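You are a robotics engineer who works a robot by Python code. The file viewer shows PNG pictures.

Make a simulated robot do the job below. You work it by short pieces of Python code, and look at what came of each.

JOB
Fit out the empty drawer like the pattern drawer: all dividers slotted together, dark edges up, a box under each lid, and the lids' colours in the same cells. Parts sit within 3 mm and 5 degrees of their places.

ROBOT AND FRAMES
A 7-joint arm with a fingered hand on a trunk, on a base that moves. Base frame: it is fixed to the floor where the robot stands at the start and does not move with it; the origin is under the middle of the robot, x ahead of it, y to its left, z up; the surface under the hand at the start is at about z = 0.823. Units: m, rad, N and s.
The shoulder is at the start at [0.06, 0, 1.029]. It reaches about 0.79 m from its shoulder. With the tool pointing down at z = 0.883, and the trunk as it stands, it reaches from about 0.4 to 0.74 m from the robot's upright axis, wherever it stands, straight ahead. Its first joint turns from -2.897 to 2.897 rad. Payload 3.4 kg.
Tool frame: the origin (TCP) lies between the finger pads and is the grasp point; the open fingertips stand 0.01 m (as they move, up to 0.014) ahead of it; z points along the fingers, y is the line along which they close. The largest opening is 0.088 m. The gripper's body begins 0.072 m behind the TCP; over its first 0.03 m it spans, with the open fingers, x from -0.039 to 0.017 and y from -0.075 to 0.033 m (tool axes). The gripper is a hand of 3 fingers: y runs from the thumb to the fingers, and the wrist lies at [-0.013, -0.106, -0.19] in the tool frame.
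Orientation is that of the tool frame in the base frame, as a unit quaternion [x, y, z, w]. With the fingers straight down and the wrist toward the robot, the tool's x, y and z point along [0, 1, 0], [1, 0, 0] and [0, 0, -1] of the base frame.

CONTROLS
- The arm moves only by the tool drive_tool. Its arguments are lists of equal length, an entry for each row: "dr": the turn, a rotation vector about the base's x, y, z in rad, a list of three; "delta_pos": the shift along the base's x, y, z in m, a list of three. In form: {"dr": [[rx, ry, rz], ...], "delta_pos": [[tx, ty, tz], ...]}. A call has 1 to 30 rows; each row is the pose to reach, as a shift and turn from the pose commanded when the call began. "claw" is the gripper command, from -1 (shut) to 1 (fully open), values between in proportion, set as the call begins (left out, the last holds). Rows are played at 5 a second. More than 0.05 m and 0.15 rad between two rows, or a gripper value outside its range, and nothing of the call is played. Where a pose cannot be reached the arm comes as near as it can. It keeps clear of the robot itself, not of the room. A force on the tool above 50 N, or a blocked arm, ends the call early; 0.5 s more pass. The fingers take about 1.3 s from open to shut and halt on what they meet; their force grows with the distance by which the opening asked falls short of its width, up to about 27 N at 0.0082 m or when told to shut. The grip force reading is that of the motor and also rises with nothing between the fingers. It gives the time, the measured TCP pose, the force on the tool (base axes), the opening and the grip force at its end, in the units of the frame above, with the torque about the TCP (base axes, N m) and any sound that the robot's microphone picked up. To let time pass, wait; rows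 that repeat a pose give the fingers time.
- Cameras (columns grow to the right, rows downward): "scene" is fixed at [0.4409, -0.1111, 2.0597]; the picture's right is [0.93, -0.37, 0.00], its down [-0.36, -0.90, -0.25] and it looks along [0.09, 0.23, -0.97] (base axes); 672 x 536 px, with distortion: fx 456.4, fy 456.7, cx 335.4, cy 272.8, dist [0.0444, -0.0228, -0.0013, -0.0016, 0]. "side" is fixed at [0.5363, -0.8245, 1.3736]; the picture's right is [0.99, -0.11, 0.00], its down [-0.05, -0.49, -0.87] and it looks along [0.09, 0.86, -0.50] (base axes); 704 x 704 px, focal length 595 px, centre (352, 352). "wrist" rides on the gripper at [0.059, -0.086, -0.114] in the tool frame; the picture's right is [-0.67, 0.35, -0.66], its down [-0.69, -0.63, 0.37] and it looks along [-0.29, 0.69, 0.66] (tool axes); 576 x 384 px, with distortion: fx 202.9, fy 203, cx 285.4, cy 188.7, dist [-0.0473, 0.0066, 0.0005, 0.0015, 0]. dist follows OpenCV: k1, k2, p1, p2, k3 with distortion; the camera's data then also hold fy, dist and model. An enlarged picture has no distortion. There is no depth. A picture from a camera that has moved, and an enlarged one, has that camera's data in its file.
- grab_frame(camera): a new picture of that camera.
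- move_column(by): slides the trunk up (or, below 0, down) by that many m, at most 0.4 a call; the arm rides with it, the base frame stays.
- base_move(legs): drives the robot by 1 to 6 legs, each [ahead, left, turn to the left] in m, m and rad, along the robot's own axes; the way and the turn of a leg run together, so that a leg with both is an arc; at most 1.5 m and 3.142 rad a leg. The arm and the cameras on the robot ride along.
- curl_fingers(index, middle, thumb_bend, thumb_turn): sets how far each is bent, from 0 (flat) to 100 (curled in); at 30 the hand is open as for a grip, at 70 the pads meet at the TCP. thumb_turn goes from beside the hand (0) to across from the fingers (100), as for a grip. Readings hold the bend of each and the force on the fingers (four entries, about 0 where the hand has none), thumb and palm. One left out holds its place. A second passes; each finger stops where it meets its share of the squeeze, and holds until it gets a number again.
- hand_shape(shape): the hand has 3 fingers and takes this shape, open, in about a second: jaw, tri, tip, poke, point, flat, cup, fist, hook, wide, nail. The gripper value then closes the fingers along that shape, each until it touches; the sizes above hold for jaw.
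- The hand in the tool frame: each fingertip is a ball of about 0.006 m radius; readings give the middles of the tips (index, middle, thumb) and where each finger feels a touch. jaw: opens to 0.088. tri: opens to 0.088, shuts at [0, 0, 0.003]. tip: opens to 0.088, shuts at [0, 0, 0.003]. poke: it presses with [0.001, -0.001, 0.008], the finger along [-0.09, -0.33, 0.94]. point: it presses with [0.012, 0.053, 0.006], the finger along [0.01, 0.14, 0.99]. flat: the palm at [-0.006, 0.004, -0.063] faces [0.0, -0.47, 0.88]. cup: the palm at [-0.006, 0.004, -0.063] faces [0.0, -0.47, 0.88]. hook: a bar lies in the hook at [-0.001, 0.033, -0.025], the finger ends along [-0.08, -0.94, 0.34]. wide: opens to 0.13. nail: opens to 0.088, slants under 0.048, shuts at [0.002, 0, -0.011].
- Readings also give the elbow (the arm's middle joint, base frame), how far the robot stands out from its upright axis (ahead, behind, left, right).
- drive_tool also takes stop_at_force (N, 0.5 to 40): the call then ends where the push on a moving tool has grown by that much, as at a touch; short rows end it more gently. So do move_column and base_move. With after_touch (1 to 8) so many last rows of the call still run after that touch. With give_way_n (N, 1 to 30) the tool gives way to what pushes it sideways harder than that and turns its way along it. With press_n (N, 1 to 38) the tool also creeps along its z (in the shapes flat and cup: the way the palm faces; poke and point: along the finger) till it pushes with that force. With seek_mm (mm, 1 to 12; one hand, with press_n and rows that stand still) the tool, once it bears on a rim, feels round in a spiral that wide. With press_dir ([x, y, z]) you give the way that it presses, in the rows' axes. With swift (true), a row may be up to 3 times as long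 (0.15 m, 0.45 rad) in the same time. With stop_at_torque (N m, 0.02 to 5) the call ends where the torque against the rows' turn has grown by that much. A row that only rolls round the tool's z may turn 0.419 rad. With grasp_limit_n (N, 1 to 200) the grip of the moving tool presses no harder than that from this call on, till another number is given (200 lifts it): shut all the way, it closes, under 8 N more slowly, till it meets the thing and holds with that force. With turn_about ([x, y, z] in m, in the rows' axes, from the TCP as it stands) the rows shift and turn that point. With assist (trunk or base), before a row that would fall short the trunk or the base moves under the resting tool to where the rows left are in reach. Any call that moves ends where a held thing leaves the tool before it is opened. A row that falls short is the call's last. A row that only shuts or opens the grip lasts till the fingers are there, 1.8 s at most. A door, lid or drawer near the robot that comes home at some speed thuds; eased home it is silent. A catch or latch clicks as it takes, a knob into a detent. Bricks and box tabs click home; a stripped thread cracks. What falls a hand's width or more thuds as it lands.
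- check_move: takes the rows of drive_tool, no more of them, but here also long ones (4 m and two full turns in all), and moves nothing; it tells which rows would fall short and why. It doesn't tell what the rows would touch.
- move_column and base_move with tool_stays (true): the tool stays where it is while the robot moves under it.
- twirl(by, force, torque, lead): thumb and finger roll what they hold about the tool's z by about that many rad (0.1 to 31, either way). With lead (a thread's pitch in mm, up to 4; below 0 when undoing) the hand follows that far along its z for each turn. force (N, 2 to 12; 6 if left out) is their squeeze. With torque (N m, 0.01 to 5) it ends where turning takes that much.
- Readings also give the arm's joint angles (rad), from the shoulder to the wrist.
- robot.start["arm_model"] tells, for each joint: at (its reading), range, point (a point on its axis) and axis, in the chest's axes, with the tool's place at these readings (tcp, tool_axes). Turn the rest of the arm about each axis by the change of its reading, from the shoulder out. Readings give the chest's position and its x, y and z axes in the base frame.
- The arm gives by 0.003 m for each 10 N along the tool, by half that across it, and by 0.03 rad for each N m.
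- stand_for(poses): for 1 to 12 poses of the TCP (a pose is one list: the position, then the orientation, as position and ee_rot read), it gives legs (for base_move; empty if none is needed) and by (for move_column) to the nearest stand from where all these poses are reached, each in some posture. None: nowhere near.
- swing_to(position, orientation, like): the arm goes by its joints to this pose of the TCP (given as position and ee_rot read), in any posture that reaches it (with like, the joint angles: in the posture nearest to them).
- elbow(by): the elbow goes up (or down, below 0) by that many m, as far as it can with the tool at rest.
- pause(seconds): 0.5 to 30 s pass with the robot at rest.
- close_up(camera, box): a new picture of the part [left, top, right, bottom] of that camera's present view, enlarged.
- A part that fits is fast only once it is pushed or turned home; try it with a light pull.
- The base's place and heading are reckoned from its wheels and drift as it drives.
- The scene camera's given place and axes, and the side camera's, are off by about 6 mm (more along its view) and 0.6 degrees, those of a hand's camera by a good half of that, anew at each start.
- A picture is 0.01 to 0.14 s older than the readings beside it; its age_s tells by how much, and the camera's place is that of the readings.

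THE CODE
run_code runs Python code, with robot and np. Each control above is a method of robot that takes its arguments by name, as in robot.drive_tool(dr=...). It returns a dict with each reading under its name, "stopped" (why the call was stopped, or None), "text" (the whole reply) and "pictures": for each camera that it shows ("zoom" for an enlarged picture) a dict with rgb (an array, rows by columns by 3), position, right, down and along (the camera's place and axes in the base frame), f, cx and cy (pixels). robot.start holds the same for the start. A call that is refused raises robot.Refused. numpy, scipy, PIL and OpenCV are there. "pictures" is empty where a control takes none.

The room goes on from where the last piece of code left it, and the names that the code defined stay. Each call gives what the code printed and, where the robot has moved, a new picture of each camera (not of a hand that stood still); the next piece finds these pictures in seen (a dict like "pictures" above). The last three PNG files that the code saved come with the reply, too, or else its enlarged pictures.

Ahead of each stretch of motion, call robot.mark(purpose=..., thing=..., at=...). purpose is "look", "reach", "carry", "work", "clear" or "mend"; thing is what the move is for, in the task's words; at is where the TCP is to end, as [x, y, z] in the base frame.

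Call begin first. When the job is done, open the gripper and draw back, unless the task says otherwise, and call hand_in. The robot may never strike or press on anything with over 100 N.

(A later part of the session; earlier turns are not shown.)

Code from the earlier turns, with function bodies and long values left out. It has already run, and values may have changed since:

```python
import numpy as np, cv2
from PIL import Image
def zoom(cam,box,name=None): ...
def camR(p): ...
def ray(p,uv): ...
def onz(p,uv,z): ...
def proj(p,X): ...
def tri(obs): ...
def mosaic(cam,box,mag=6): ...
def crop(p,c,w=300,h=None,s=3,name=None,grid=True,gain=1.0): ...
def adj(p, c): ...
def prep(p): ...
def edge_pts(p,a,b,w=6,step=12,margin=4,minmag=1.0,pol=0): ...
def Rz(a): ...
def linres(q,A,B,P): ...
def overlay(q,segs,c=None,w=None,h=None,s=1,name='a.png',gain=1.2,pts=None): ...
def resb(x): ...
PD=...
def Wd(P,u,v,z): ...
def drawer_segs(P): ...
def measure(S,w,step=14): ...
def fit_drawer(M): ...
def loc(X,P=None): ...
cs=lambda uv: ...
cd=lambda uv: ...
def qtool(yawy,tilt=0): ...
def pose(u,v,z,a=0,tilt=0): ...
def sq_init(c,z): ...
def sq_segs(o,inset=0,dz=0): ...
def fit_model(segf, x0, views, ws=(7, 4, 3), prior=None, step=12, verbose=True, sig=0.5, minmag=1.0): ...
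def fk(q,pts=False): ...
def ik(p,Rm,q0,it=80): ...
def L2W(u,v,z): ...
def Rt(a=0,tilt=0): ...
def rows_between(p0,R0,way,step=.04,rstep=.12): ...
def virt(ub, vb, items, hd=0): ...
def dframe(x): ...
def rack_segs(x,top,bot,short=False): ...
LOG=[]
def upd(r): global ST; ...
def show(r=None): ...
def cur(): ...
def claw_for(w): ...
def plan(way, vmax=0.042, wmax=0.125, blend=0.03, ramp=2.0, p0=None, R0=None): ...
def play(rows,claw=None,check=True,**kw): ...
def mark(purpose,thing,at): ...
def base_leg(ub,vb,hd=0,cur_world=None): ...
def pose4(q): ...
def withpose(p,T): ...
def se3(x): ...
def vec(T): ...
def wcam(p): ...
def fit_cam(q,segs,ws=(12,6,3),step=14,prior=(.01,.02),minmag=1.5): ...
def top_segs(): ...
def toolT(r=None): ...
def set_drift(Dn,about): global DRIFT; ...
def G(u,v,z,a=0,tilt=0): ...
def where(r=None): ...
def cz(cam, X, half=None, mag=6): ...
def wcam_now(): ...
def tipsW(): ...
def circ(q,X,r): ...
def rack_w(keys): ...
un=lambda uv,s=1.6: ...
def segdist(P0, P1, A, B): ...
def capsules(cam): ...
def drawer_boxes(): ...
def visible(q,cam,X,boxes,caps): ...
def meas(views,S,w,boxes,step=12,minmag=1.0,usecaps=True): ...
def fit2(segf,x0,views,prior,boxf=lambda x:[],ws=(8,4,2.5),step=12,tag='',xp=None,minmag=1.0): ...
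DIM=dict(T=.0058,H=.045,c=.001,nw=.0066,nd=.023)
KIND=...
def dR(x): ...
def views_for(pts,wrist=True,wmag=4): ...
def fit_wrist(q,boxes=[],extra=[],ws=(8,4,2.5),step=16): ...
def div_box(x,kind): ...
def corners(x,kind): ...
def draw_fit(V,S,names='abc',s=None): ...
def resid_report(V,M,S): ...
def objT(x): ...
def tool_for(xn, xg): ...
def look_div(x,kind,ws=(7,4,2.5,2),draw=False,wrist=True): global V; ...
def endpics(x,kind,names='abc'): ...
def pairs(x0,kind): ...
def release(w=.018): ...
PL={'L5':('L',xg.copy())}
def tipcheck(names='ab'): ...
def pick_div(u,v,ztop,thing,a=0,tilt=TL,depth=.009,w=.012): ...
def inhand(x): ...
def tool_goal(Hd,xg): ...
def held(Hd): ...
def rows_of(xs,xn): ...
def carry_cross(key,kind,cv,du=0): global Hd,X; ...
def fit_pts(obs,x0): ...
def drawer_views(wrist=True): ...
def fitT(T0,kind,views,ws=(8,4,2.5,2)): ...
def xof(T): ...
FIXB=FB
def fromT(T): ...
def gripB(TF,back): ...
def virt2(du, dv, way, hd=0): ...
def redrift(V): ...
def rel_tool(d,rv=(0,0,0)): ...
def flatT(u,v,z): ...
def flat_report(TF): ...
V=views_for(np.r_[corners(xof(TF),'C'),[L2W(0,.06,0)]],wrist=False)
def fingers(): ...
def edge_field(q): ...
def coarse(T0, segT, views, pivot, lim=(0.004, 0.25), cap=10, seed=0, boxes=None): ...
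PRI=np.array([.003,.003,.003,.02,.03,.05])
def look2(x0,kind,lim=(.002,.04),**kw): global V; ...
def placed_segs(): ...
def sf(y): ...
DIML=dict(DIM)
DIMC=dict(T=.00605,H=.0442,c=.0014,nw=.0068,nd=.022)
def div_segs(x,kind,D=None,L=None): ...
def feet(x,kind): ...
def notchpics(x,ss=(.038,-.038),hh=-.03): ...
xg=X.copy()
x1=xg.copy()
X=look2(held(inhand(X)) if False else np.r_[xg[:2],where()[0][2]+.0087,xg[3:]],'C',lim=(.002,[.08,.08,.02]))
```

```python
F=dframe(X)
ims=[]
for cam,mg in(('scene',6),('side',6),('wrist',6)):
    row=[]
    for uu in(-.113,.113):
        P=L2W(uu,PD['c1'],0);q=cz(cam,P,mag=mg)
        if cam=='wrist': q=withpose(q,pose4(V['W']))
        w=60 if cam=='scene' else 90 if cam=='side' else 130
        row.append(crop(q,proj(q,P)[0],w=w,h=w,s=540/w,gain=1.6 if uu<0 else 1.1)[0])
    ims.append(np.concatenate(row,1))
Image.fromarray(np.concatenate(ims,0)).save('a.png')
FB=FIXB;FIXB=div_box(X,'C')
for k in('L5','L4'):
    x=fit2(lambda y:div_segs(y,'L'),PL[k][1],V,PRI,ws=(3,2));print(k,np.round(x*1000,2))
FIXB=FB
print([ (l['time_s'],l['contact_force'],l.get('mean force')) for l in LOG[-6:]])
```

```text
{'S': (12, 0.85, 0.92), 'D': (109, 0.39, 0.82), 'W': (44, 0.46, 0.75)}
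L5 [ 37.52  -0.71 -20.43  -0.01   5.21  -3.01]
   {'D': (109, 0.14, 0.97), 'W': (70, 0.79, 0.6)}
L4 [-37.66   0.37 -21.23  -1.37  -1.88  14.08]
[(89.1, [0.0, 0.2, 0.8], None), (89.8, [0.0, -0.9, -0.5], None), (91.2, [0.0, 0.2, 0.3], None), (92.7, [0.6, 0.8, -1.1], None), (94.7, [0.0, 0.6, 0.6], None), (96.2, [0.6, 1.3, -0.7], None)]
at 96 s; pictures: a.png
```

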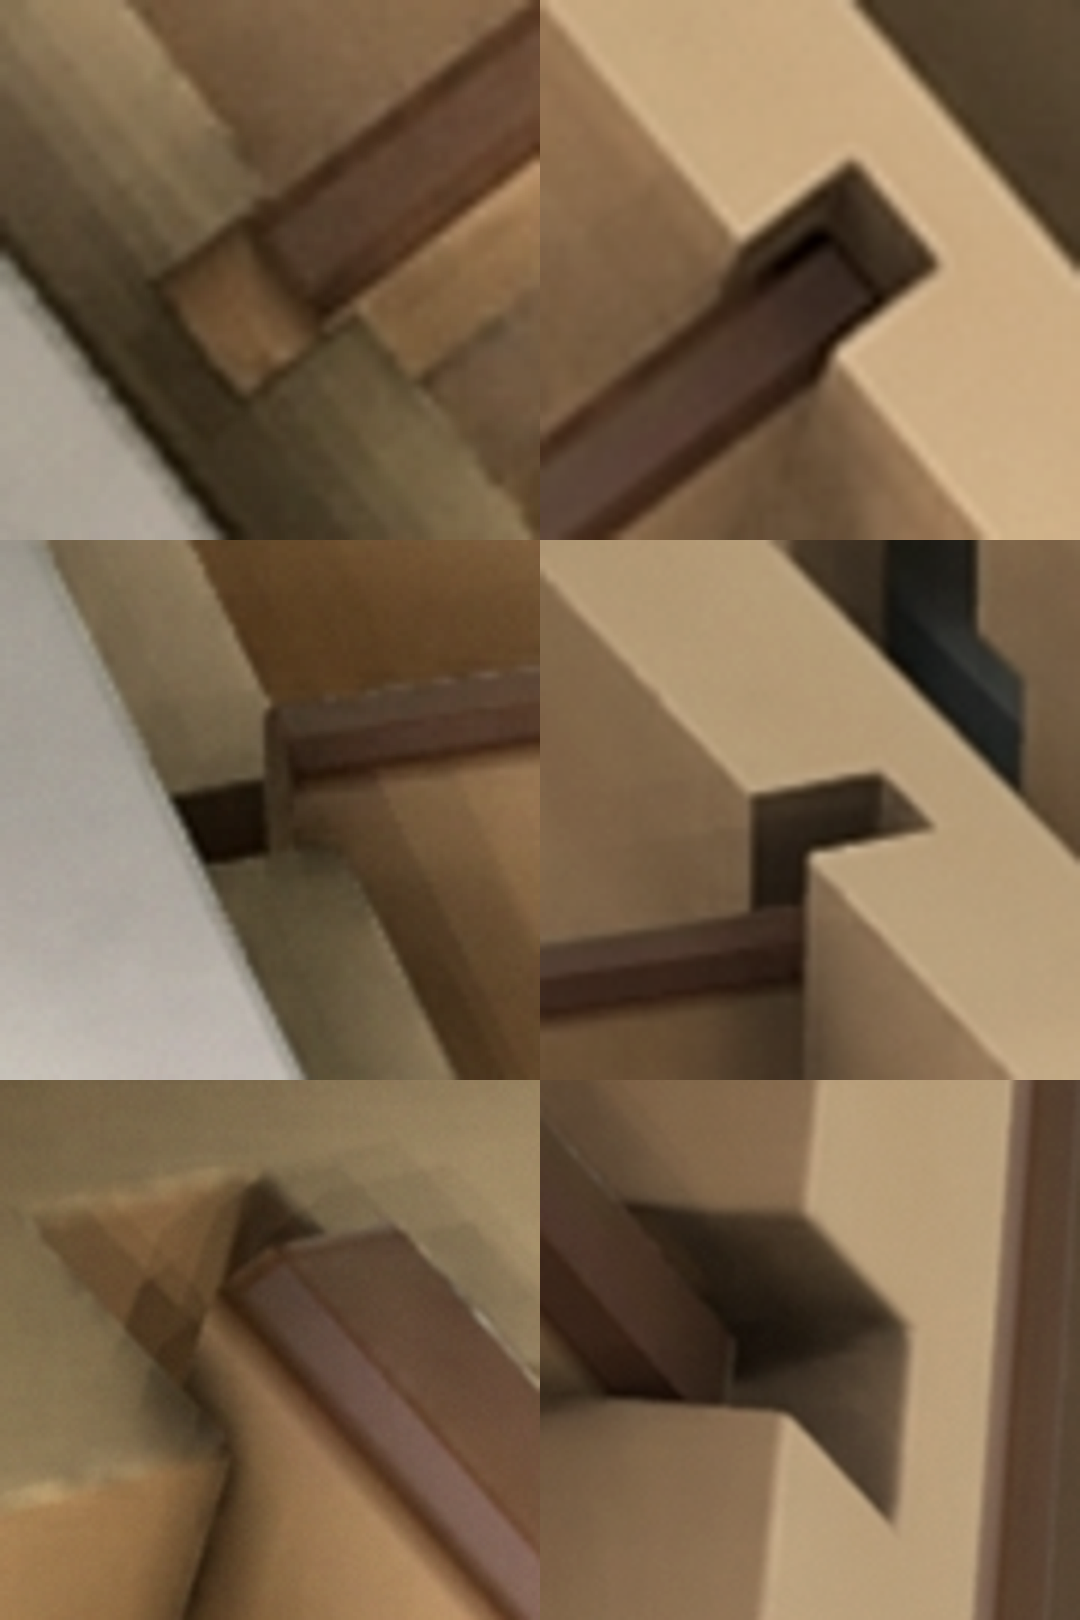

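```python
x1=X.copy();x1[1]+=.0010;x1[2]+=.0005;x1[3]+=.002
xg=x1.copy();xg[0]=.0002;xg[2]=X[2]-.004;xg[4]=0
r=play(rows_of([x1,(3*x1+xg)/4,(x1+xg)/2,(x1+3*xg)/4,xg],X),stop_at_force=7);show();fingers();print(where())
X=look2(np.r_[xg[0],.096,where()[0][2]+.009,np.pi/2,0.01,0],'C',lim=(.002,[.08,.08,.02]));notchpics(X,hh=-.012)
```

```text
t 98.0 stop stopped in row 5: the force on the tool changed by as much as was asked; the commanded pose now lies on the row's line, as far along as the tool got pos [0.5432, 0.0577, 0.8863] F [0.5, -1.5, 2.2] T [0.02, -0.01, 0.04] open 0.0001 grip 11.0
  tips [[0.0047, 0.0063, 0.003], [-0.0105, 0.0048, 0.0028], [-0.0011, -0.0084, 0.0029]] touch [[0.0047, 0.0017, 0.0029], [-0.0097, 0.0013, 0.0028], [-0.0024, -0.0037, 0.0029]] forces [5.7, 4.5, 0.0, 0.0, 11.3, 0.0] bend [70.0, 70.0, 69.0, 100.0]
(array([ 0.0014,  0.0971, -0.0105]), array([-0.0171,  0.004 ,  1.6718]))
  wrist n 84 med 0.17 inl 0.85 corr [ 2.7421  3.521   0.2856 -7.7572 12.7939 22.9171]
   {'S': (18, 0.27, 1.0), 'D': (144, 0.16, 0.9), 'W': (73, 0.73, 0.63)}
  pose [   3.3    97.26   -1.43 1559.52   42.53    9.21] 
  feet [[-113.1, 98.16, -41.32], [115.88, 95.58, -51.06]]
at 98 s; pictures: scene, wrist, side, a.png
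```

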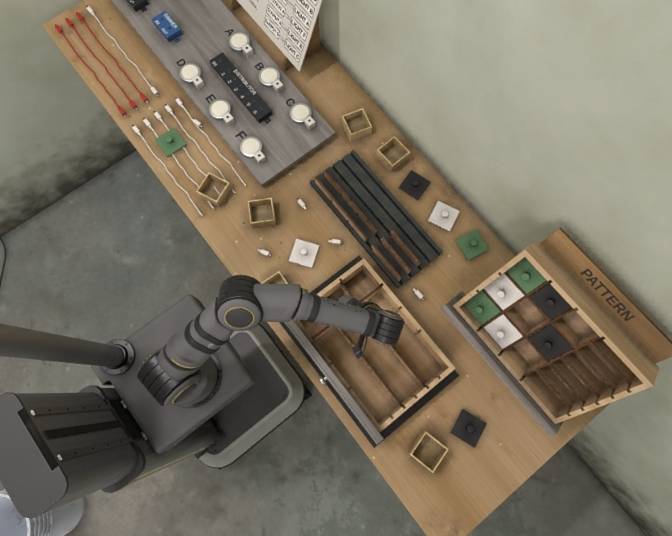

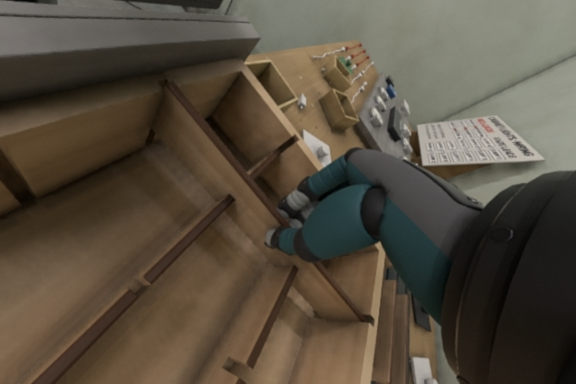

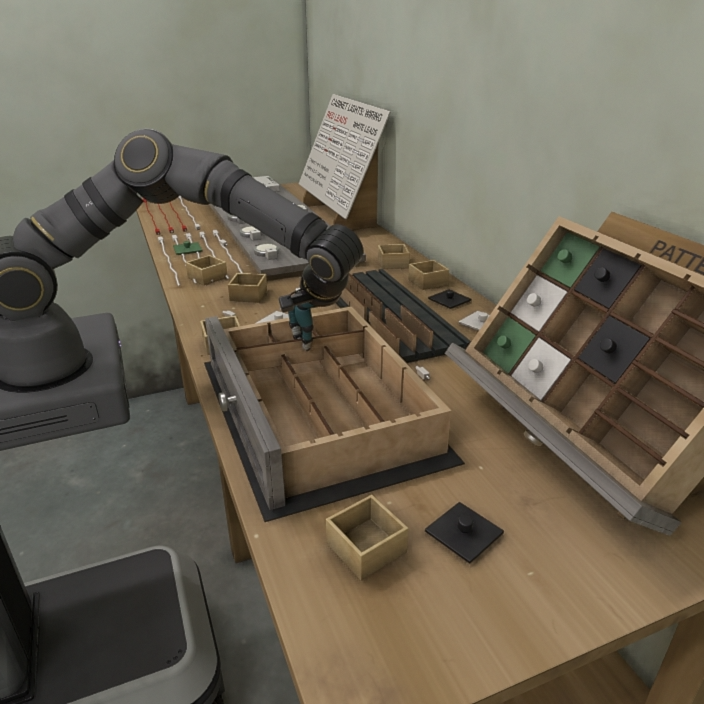

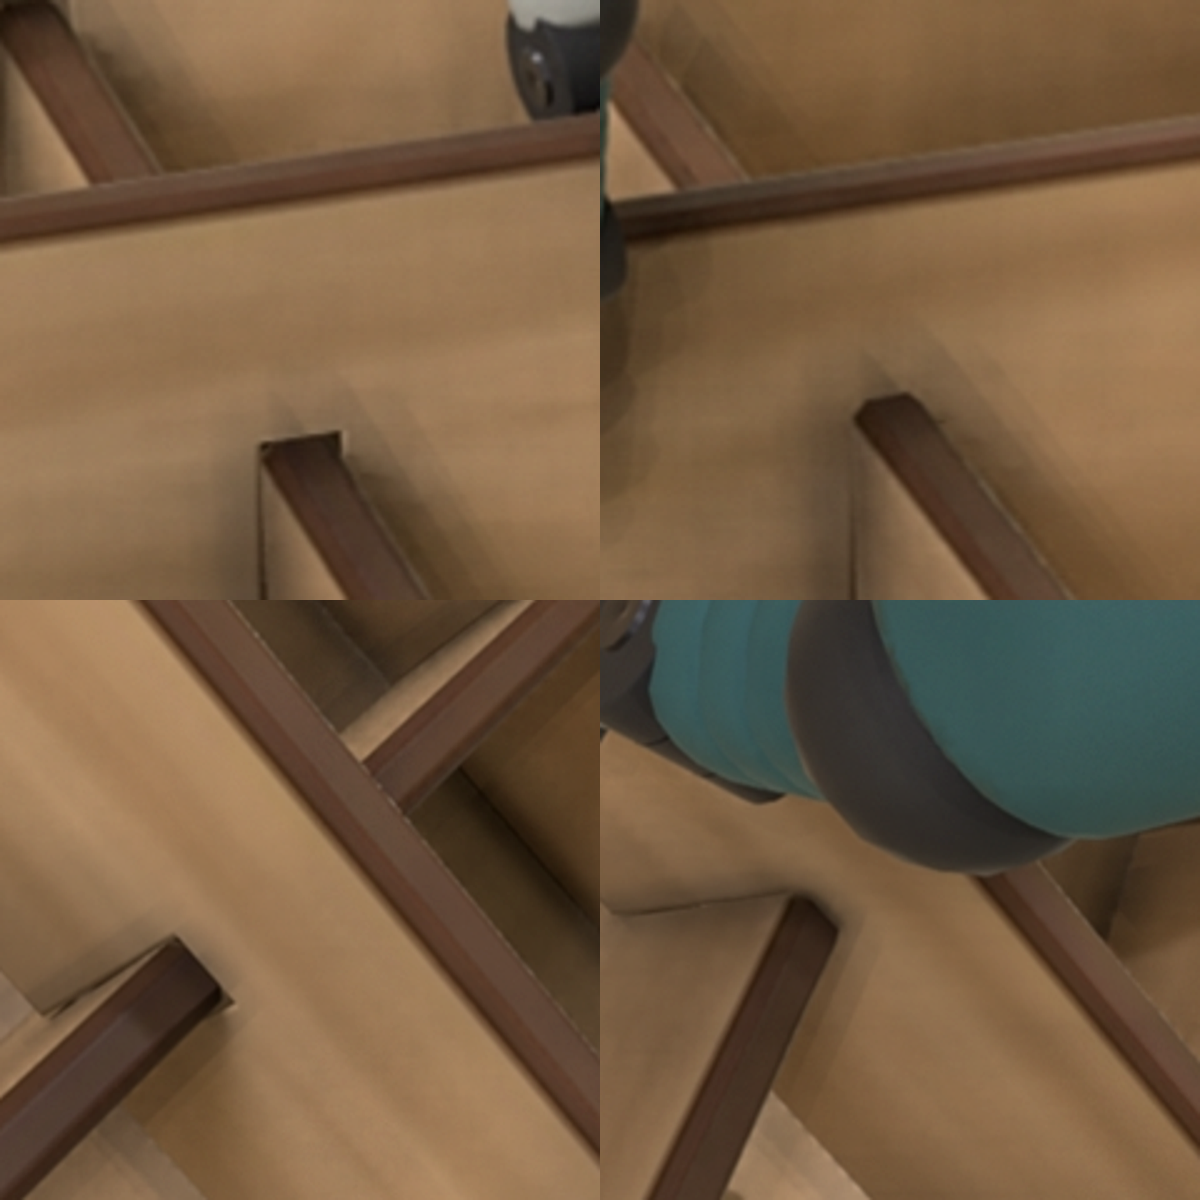

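```python
WC0=np.array([-.0017,.0011,-.0012,0,0,0])
_fw=fit_wrist
def fit_wrist(q,boxes=[],extra=[],ws=(5,3.5,2.5),step=14):
    q=adj(q,WC0);segs=[(s[1],s[2],None) for s in drawer_segs(PD) if s[0][0] in'oig']+extra
    # coarse search: move the world against the camera
    T=coarse(np.eye(4),lambda T:segs,{'W':q},q['position'],lim=(.003,.008),cap=6,boxes=boxes)
    return _fw(withpose(q,np.linalg.inv(T)@pose4(q)),boxes,extra,ws,step)
Xprev=np.array([.0017,.0964,-.0012,1.573,.043,0.])
V['W']=fit_wrist(wcam(mosaic('wrist',[100,30,430,384],mag=4)),div_box(Xprev,'C'))
X=fit2(lambda y:div_segs(y,'C'),Xprev,V,PRI,ws=(4,2.5,2));print(np.round(X*1000,2),feet(X,'C'))
x1=X.copy();x1[2]+=.0035
xg=x1.copy();xg[0]=.0001;xg[4]=0
r=play(rows_of([(X+x1)/2,(2*x1+xg)/3,(x1+2*xg)/3,xg],X),stop_at_force=7);show();fingers();print(where())
X=look2(xg,'C',lim=(.002,[.06,.06,.02]));notchpics(X,hh=-.028)
```

```text
wrist n 124 med 0.14 inl 0.92 corr [ 0.2837 -0.6571 -0.5108  3.3182  2.6858 -1.0194]
   {'S': (19, 0.45, 0.79), 'D': (146, 0.25, 0.92), 'W': (92, 0.12, 0.98)}
[   2.1    96.33   -0.92 1571.84   49.72    1.43] [[-114.5861   96.1479  -39.971 ]
 [ 114.3305   96.3874  -51.3623]]
t 99.2 stop None pos [0.5414, 0.0571, 0.8899] F [1.1, 0.0, -0.8] T [-0.02, -0.04, -0.05] open 0.0001 grip 10.9
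  tips [[0.0047, 0.0063, 0.003], [-0.0105, 0.0048, 0.0028], [-0.0011, -0.0084, 0.0029]] touch [[0.0051, 0.001, 0.0028], [-0.01, 0.0009, 0.0034], [-0.0012, -0.0041, 0.0024]] forces [5.3, 4.3, 0.1, 0.1, 9.9, 0.0] bend [70.0, 70.0, 69.0, 100.0]
(array([-0.0005,  0.0971, -0.0069]), array([-0.0486, -0.0365,  1.6675]))
  wrist n 127 med 0.18 inl 0.92 corr [-0.2945  0.0555 -0.3688  0.9955  0.8446 -2.2591]
   {'S': (25, 0.44, 0.96), 'D': (163, 0.35, 0.86), 'W': (128, 0.3, 0.92)}
  pose [  -0.63   96.67    2.21 1568.47   -5.82    3.28] 
  feet [[-114.97, 96.79, -43.26], [114.22, 96.26, -41.92]]
at 99 s; pictures: scene, wrist, side, a.png
```

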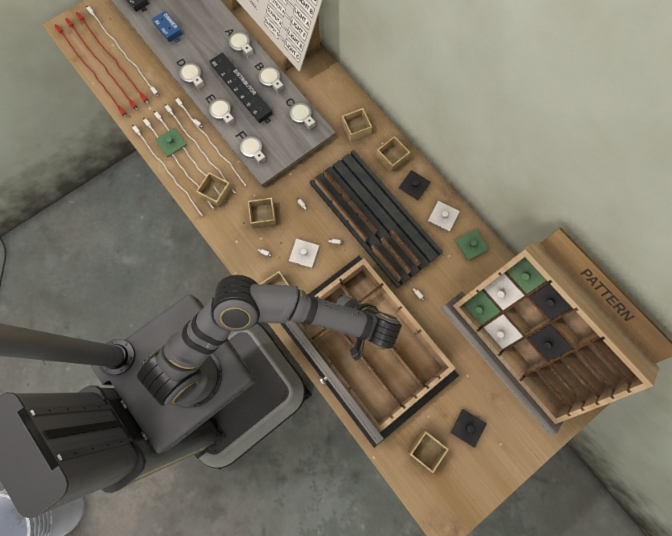

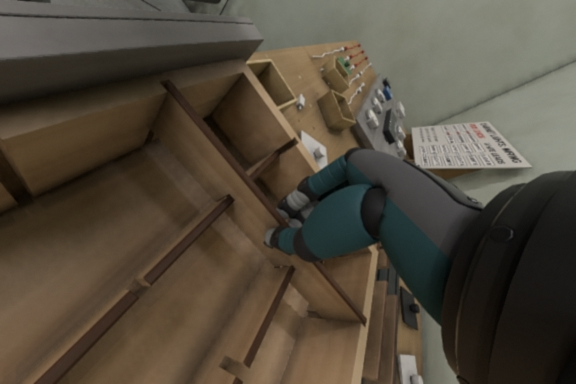

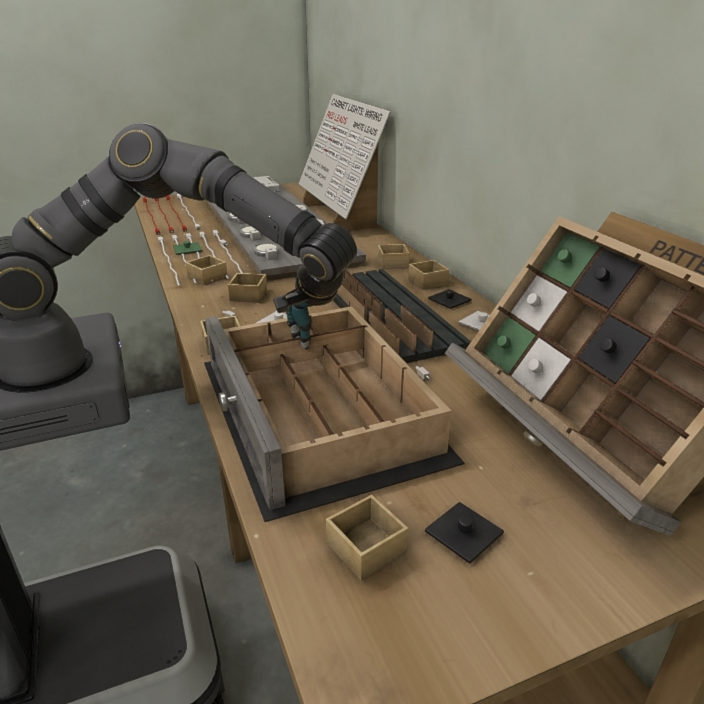

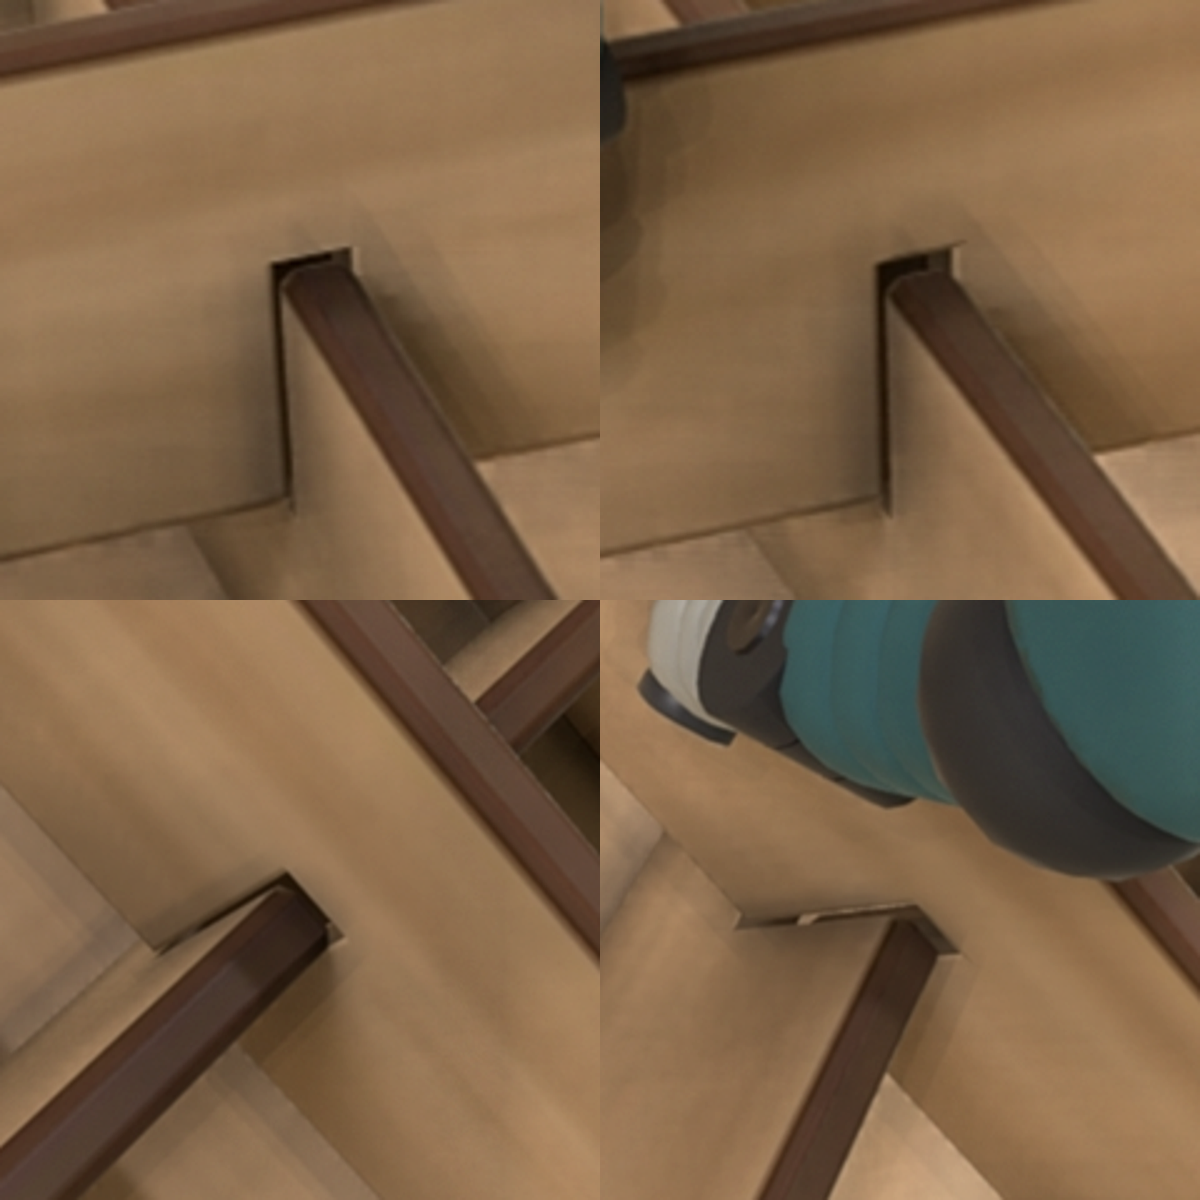

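```python
import inspect
print(X)
where()
```

```text
[-0.0006  0.0967  0.0022  1.5685 -0.0058  0.0033]
at 99 s; pictures: none, as the robot has not moved
```

```python
X=look2(X,'C');notchpics(X);show();fingers();print(where())
print(PL)
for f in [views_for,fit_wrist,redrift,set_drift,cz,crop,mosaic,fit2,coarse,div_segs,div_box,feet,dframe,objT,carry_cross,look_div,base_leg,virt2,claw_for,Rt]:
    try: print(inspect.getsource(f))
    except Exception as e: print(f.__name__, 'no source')
print(KIND,DIM)
```

```text
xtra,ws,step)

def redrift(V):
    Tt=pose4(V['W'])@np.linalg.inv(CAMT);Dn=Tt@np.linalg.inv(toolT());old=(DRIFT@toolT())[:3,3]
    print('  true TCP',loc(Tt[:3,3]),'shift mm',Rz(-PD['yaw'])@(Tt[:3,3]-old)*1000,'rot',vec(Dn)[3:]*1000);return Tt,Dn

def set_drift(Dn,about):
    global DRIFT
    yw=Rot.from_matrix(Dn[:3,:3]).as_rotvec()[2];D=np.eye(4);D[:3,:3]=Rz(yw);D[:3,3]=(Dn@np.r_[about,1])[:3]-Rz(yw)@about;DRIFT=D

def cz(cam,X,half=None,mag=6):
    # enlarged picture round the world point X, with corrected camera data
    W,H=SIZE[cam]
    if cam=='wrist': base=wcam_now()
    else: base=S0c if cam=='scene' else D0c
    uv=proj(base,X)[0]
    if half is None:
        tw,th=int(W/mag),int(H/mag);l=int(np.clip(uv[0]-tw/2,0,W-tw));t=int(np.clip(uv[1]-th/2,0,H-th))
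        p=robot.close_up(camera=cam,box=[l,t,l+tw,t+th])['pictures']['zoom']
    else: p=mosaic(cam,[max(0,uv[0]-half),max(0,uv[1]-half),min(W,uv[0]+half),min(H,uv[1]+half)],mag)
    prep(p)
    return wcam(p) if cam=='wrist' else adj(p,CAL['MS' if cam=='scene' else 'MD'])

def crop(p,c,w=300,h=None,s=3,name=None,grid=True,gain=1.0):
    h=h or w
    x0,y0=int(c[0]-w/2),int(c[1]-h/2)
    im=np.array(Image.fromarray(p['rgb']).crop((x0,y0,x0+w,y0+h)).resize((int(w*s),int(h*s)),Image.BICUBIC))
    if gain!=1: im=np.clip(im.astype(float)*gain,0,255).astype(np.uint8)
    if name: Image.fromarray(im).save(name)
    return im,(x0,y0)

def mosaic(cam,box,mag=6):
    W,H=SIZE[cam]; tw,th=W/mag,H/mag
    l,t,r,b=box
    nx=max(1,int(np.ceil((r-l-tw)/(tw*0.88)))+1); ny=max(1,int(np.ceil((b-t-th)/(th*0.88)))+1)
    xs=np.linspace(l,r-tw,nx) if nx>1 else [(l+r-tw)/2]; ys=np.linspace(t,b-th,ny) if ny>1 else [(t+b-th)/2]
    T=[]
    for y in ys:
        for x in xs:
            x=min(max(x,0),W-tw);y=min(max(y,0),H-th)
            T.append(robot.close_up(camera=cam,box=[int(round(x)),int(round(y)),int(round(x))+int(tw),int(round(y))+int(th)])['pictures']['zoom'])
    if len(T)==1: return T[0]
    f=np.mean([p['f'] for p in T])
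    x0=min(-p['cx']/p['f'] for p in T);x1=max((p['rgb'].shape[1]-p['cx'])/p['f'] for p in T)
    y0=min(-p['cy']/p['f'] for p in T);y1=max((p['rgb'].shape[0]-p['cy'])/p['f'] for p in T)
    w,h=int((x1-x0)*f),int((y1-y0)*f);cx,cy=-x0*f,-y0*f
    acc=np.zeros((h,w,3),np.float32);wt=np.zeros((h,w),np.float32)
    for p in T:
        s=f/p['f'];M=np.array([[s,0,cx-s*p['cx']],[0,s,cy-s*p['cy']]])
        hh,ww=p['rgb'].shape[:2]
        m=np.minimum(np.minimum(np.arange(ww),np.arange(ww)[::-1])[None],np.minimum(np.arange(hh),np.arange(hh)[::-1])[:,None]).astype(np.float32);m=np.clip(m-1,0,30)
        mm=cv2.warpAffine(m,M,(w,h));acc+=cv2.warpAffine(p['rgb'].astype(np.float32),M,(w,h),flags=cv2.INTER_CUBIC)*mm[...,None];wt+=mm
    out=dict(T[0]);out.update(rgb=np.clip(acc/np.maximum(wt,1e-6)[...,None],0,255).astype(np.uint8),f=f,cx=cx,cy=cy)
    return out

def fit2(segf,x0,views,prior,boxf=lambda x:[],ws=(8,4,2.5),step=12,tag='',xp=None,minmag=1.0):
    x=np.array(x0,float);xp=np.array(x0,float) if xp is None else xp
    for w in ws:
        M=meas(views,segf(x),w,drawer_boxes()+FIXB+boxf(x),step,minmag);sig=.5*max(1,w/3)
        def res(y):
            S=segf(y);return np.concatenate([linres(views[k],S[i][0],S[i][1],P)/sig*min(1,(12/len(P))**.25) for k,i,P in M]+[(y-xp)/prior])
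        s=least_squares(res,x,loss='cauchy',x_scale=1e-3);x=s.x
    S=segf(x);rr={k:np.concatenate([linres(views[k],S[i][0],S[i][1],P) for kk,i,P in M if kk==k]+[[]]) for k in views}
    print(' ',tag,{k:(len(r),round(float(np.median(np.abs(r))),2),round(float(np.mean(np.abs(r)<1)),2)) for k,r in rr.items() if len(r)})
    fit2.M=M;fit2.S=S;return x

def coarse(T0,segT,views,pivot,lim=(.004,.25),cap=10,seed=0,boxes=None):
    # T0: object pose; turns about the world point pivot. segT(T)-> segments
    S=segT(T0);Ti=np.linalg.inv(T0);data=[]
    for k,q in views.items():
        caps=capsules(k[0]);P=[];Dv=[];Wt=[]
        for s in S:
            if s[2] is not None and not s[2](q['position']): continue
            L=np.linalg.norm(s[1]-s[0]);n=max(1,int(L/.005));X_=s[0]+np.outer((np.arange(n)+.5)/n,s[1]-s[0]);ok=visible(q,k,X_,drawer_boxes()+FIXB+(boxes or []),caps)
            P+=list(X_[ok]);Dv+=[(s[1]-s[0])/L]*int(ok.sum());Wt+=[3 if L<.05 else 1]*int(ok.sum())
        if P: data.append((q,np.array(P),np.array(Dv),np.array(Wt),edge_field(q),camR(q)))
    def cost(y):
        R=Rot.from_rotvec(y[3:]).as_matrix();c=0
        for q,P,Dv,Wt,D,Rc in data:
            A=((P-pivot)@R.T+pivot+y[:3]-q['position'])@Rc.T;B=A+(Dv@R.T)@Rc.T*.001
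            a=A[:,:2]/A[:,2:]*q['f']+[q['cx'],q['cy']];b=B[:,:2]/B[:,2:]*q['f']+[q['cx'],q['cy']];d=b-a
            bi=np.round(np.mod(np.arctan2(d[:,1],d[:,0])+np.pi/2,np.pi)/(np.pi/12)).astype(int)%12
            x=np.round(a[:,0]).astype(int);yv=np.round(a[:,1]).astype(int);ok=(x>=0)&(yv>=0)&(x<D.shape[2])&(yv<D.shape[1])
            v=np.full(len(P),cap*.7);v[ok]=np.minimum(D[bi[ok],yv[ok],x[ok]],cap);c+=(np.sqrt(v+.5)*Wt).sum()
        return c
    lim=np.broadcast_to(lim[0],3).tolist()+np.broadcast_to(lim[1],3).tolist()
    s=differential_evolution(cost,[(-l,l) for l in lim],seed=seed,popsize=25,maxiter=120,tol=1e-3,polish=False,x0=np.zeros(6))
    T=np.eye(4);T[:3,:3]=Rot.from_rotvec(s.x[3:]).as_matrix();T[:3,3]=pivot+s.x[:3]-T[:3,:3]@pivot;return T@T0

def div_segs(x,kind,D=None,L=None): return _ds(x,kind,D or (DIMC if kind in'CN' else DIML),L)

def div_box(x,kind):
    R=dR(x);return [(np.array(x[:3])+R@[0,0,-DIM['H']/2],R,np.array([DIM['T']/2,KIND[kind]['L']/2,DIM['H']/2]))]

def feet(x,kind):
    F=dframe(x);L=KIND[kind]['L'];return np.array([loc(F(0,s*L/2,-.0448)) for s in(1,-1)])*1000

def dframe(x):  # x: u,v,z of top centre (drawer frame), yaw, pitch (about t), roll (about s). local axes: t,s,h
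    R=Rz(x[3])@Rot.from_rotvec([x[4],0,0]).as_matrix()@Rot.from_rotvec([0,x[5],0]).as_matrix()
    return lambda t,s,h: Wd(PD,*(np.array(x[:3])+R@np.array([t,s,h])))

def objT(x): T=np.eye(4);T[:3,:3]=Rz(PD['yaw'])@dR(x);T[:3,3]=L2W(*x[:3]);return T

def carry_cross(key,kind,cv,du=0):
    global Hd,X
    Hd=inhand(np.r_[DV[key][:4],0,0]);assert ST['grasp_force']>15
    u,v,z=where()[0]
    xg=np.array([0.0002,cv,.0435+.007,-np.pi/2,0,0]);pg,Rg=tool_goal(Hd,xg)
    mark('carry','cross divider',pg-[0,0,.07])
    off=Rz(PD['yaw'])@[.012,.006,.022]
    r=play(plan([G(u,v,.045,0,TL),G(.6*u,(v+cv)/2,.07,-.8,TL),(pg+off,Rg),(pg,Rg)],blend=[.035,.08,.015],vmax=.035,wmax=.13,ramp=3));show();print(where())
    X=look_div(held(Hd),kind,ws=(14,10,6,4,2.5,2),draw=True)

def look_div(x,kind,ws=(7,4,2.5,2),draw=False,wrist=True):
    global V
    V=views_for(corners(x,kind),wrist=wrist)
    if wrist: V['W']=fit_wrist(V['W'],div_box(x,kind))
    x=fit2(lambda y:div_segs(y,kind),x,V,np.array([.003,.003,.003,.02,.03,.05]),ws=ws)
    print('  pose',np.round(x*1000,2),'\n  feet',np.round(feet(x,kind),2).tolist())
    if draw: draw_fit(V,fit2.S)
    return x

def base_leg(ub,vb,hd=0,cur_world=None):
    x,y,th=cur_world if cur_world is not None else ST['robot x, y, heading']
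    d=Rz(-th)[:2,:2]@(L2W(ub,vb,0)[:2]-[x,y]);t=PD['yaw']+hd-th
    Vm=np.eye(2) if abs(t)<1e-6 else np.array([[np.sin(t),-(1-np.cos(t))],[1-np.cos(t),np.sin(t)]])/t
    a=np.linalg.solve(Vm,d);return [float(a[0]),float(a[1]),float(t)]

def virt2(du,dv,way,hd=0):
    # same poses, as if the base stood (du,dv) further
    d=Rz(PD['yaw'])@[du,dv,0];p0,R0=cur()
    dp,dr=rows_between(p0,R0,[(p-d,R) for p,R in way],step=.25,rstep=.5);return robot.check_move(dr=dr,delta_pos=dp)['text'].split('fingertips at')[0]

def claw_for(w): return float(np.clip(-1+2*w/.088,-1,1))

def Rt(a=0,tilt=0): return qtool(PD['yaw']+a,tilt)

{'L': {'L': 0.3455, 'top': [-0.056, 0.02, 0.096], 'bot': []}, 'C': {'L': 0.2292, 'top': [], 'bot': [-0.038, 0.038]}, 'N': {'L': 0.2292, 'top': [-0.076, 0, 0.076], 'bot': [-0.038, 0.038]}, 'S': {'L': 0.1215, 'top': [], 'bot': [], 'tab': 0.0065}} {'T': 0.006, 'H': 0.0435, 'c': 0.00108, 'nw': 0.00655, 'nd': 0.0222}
at 99 s; pictures: a.png
```

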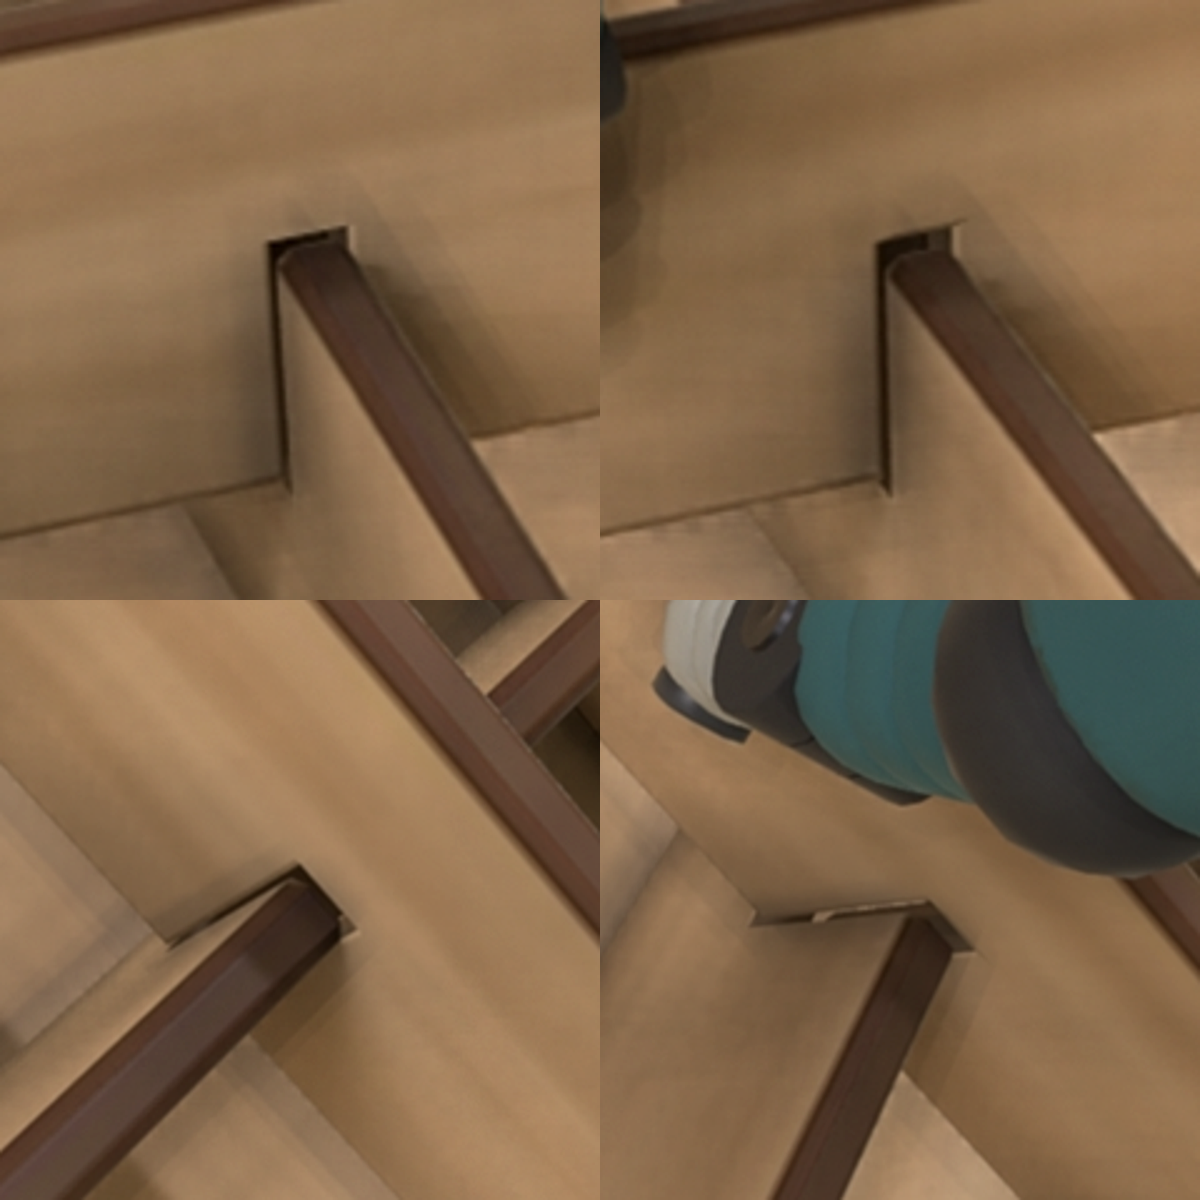

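```python
print(np.round(X*1000,2),feet(X,'C'));show();fingers();print(where());print(PL);print(DIMC,DIML)
ims=[]
for s in(.038,-.038):
    c=proj(V['W'],dframe(X)(0,s,-.022))[0];ims.append(crop(V['W'],c,w=100,h=100,s=6,gain=1.5)[0])
ims2=[]
for s in(.038,-.038):
    c=proj(V['S'],dframe(X)(0,s,-.022))[0];ims2.append(crop(V['S'],c,w=100,h=100,s=6,gain=1.5)[0])
Image.fromarray(np.concatenate([np.concatenate(ims,1),np.concatenate(ims2,1)],0)).save('a.png')
```

```text
[  -0.66   96.53    2.25 1569.37   -5.16    0.65] [[-115.0285   96.6626  -43.1363]
 [ 114.1682   96.3354  -41.9527]]
t 99.2 stop None pos [0.5414, 0.0571, 0.8899] F [1.1, 0.0, -0.8] T [-0.02, -0.04, -0.05] open 0.0001 grip 10.9
  tips [[0.0047, 0.0063, 0.003], [-0.0105, 0.0048, 0.0028], [-0.0011, -0.0084, 0.0029]] touch [[0.0051, 0.001, 0.0028], [-0.01, 0.0009, 0.0034], [-0.0012, -0.0041, 0.0024]] forces [5.3, 4.3, 0.1, 0.1, 9.9, 0.0] bend [70.0, 70.0, 69.0, 100.0]
(array([-0.0005,  0.0971, -0.0069]), array([-0.0486, -0.0365,  1.6675]))
{'L5': ('L', array([ 0.0382,  0.    , -0.021 , -0.0006, -0.0009,  0.0012])), 'L4': ('L', array([-0.0378,  0.0006, -0.0212, -0.0005, -0.0008,  0.0003]))}
{'T': 0.00605, 'H': 0.0442, 'c': 0.0014, 'nw': 0.0068, 'nd': 0.022} {'T': 0.006, 'H': 0.0435, 'c': 0.00108, 'nw': 0.00655, 'nd': 0.0222}
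at 99 s; pictures: a.png
```

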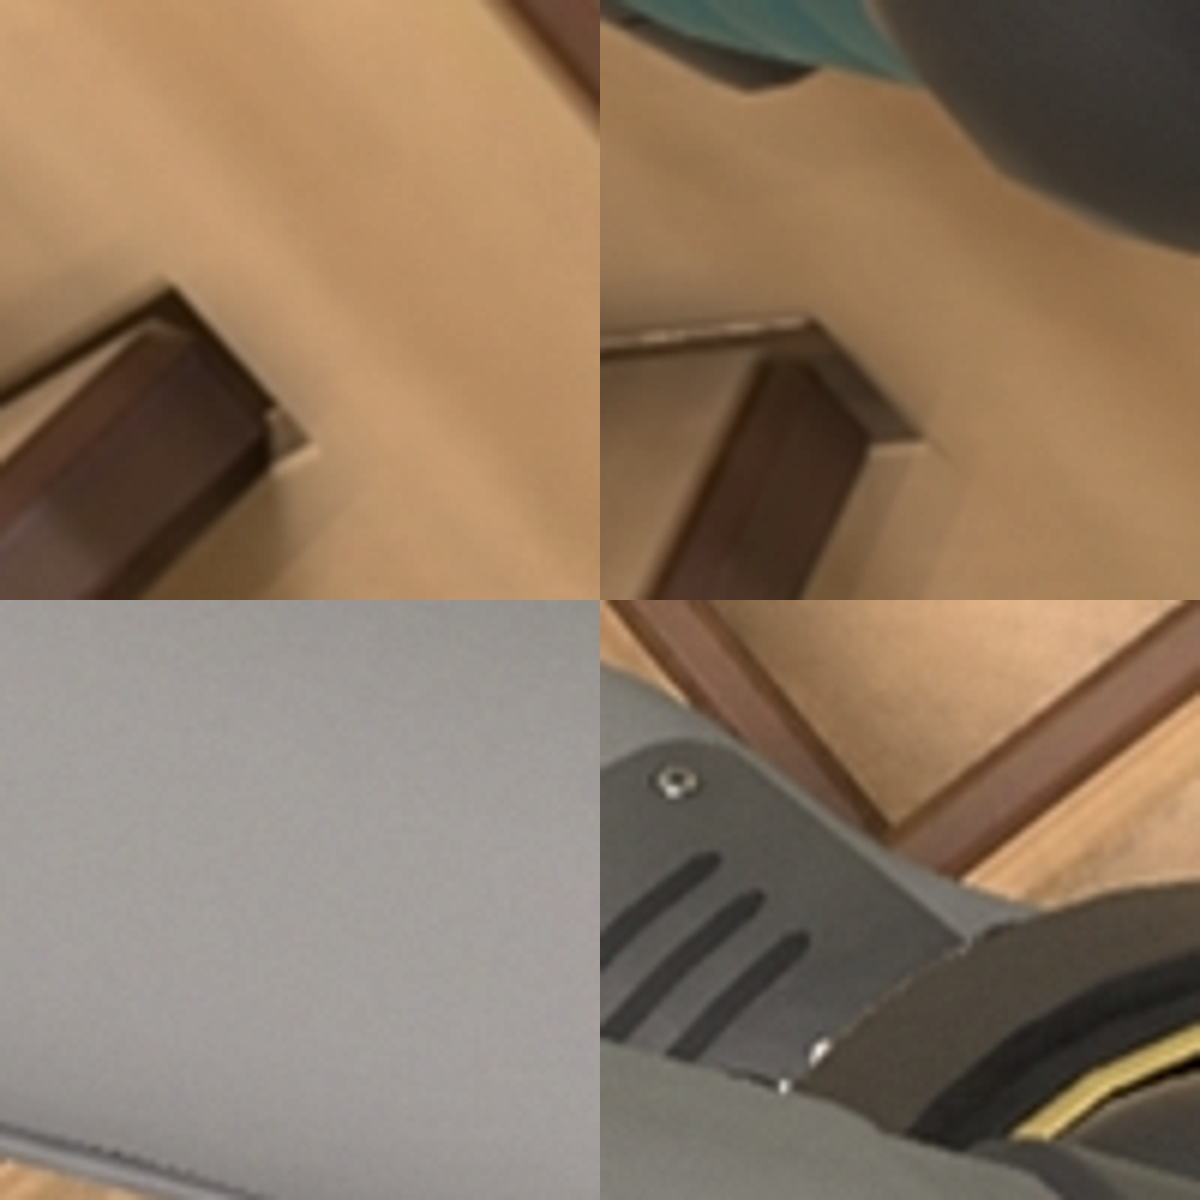

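```python
def dloc(du,dv,dz): return np.r_[Rz(PD['yaw'])@[du,dv,dz],0,0,0]
Hd=inhand(X)
mark('mend','cross divider',cur()[0]+[0,0,-.024])
r=play([dloc(.0005,0,0),dloc(.0005,0,-.0015),dloc(.0005,0,-.003),dloc(.0005,0,-.005)],stop_at_force=4);show();print(where())
X=look2(held(Hd),'C');notchpics(X)
```

```text
t 100.8 stop stopped in row 4: the force on the tool changed by as much as was asked; the commanded pose now lies on the row's line, as far along as the tool got pos [0.5421, 0.0579, 0.8869] F [0.4, 0.3, 0.1] T [-0.02, 0.0, -0.01] open 0.0005 grip 11.0
(array([ 0.0004,  0.0976, -0.0099]), array([-0.0487, -0.0365,  1.6698]))
  wrist n 131 med 0.17 inl 0.89 corr [ 0.1707  0.0062  0.1073 -0.8276  1.0716  0.2374]
   {'S': (24, 0.37, 0.96), 'D': (155, 0.3, 0.85), 'W': (137, 0.33, 0.87)}
  pose [   0.8    96.67   -0.29 1568.14   31.66   10.91] 
  feet [[-115.17, 96.49, -41.44], [113.92, 95.88, -48.69]]
at 101 s; pictures: scene, wrist, side, a.png
```

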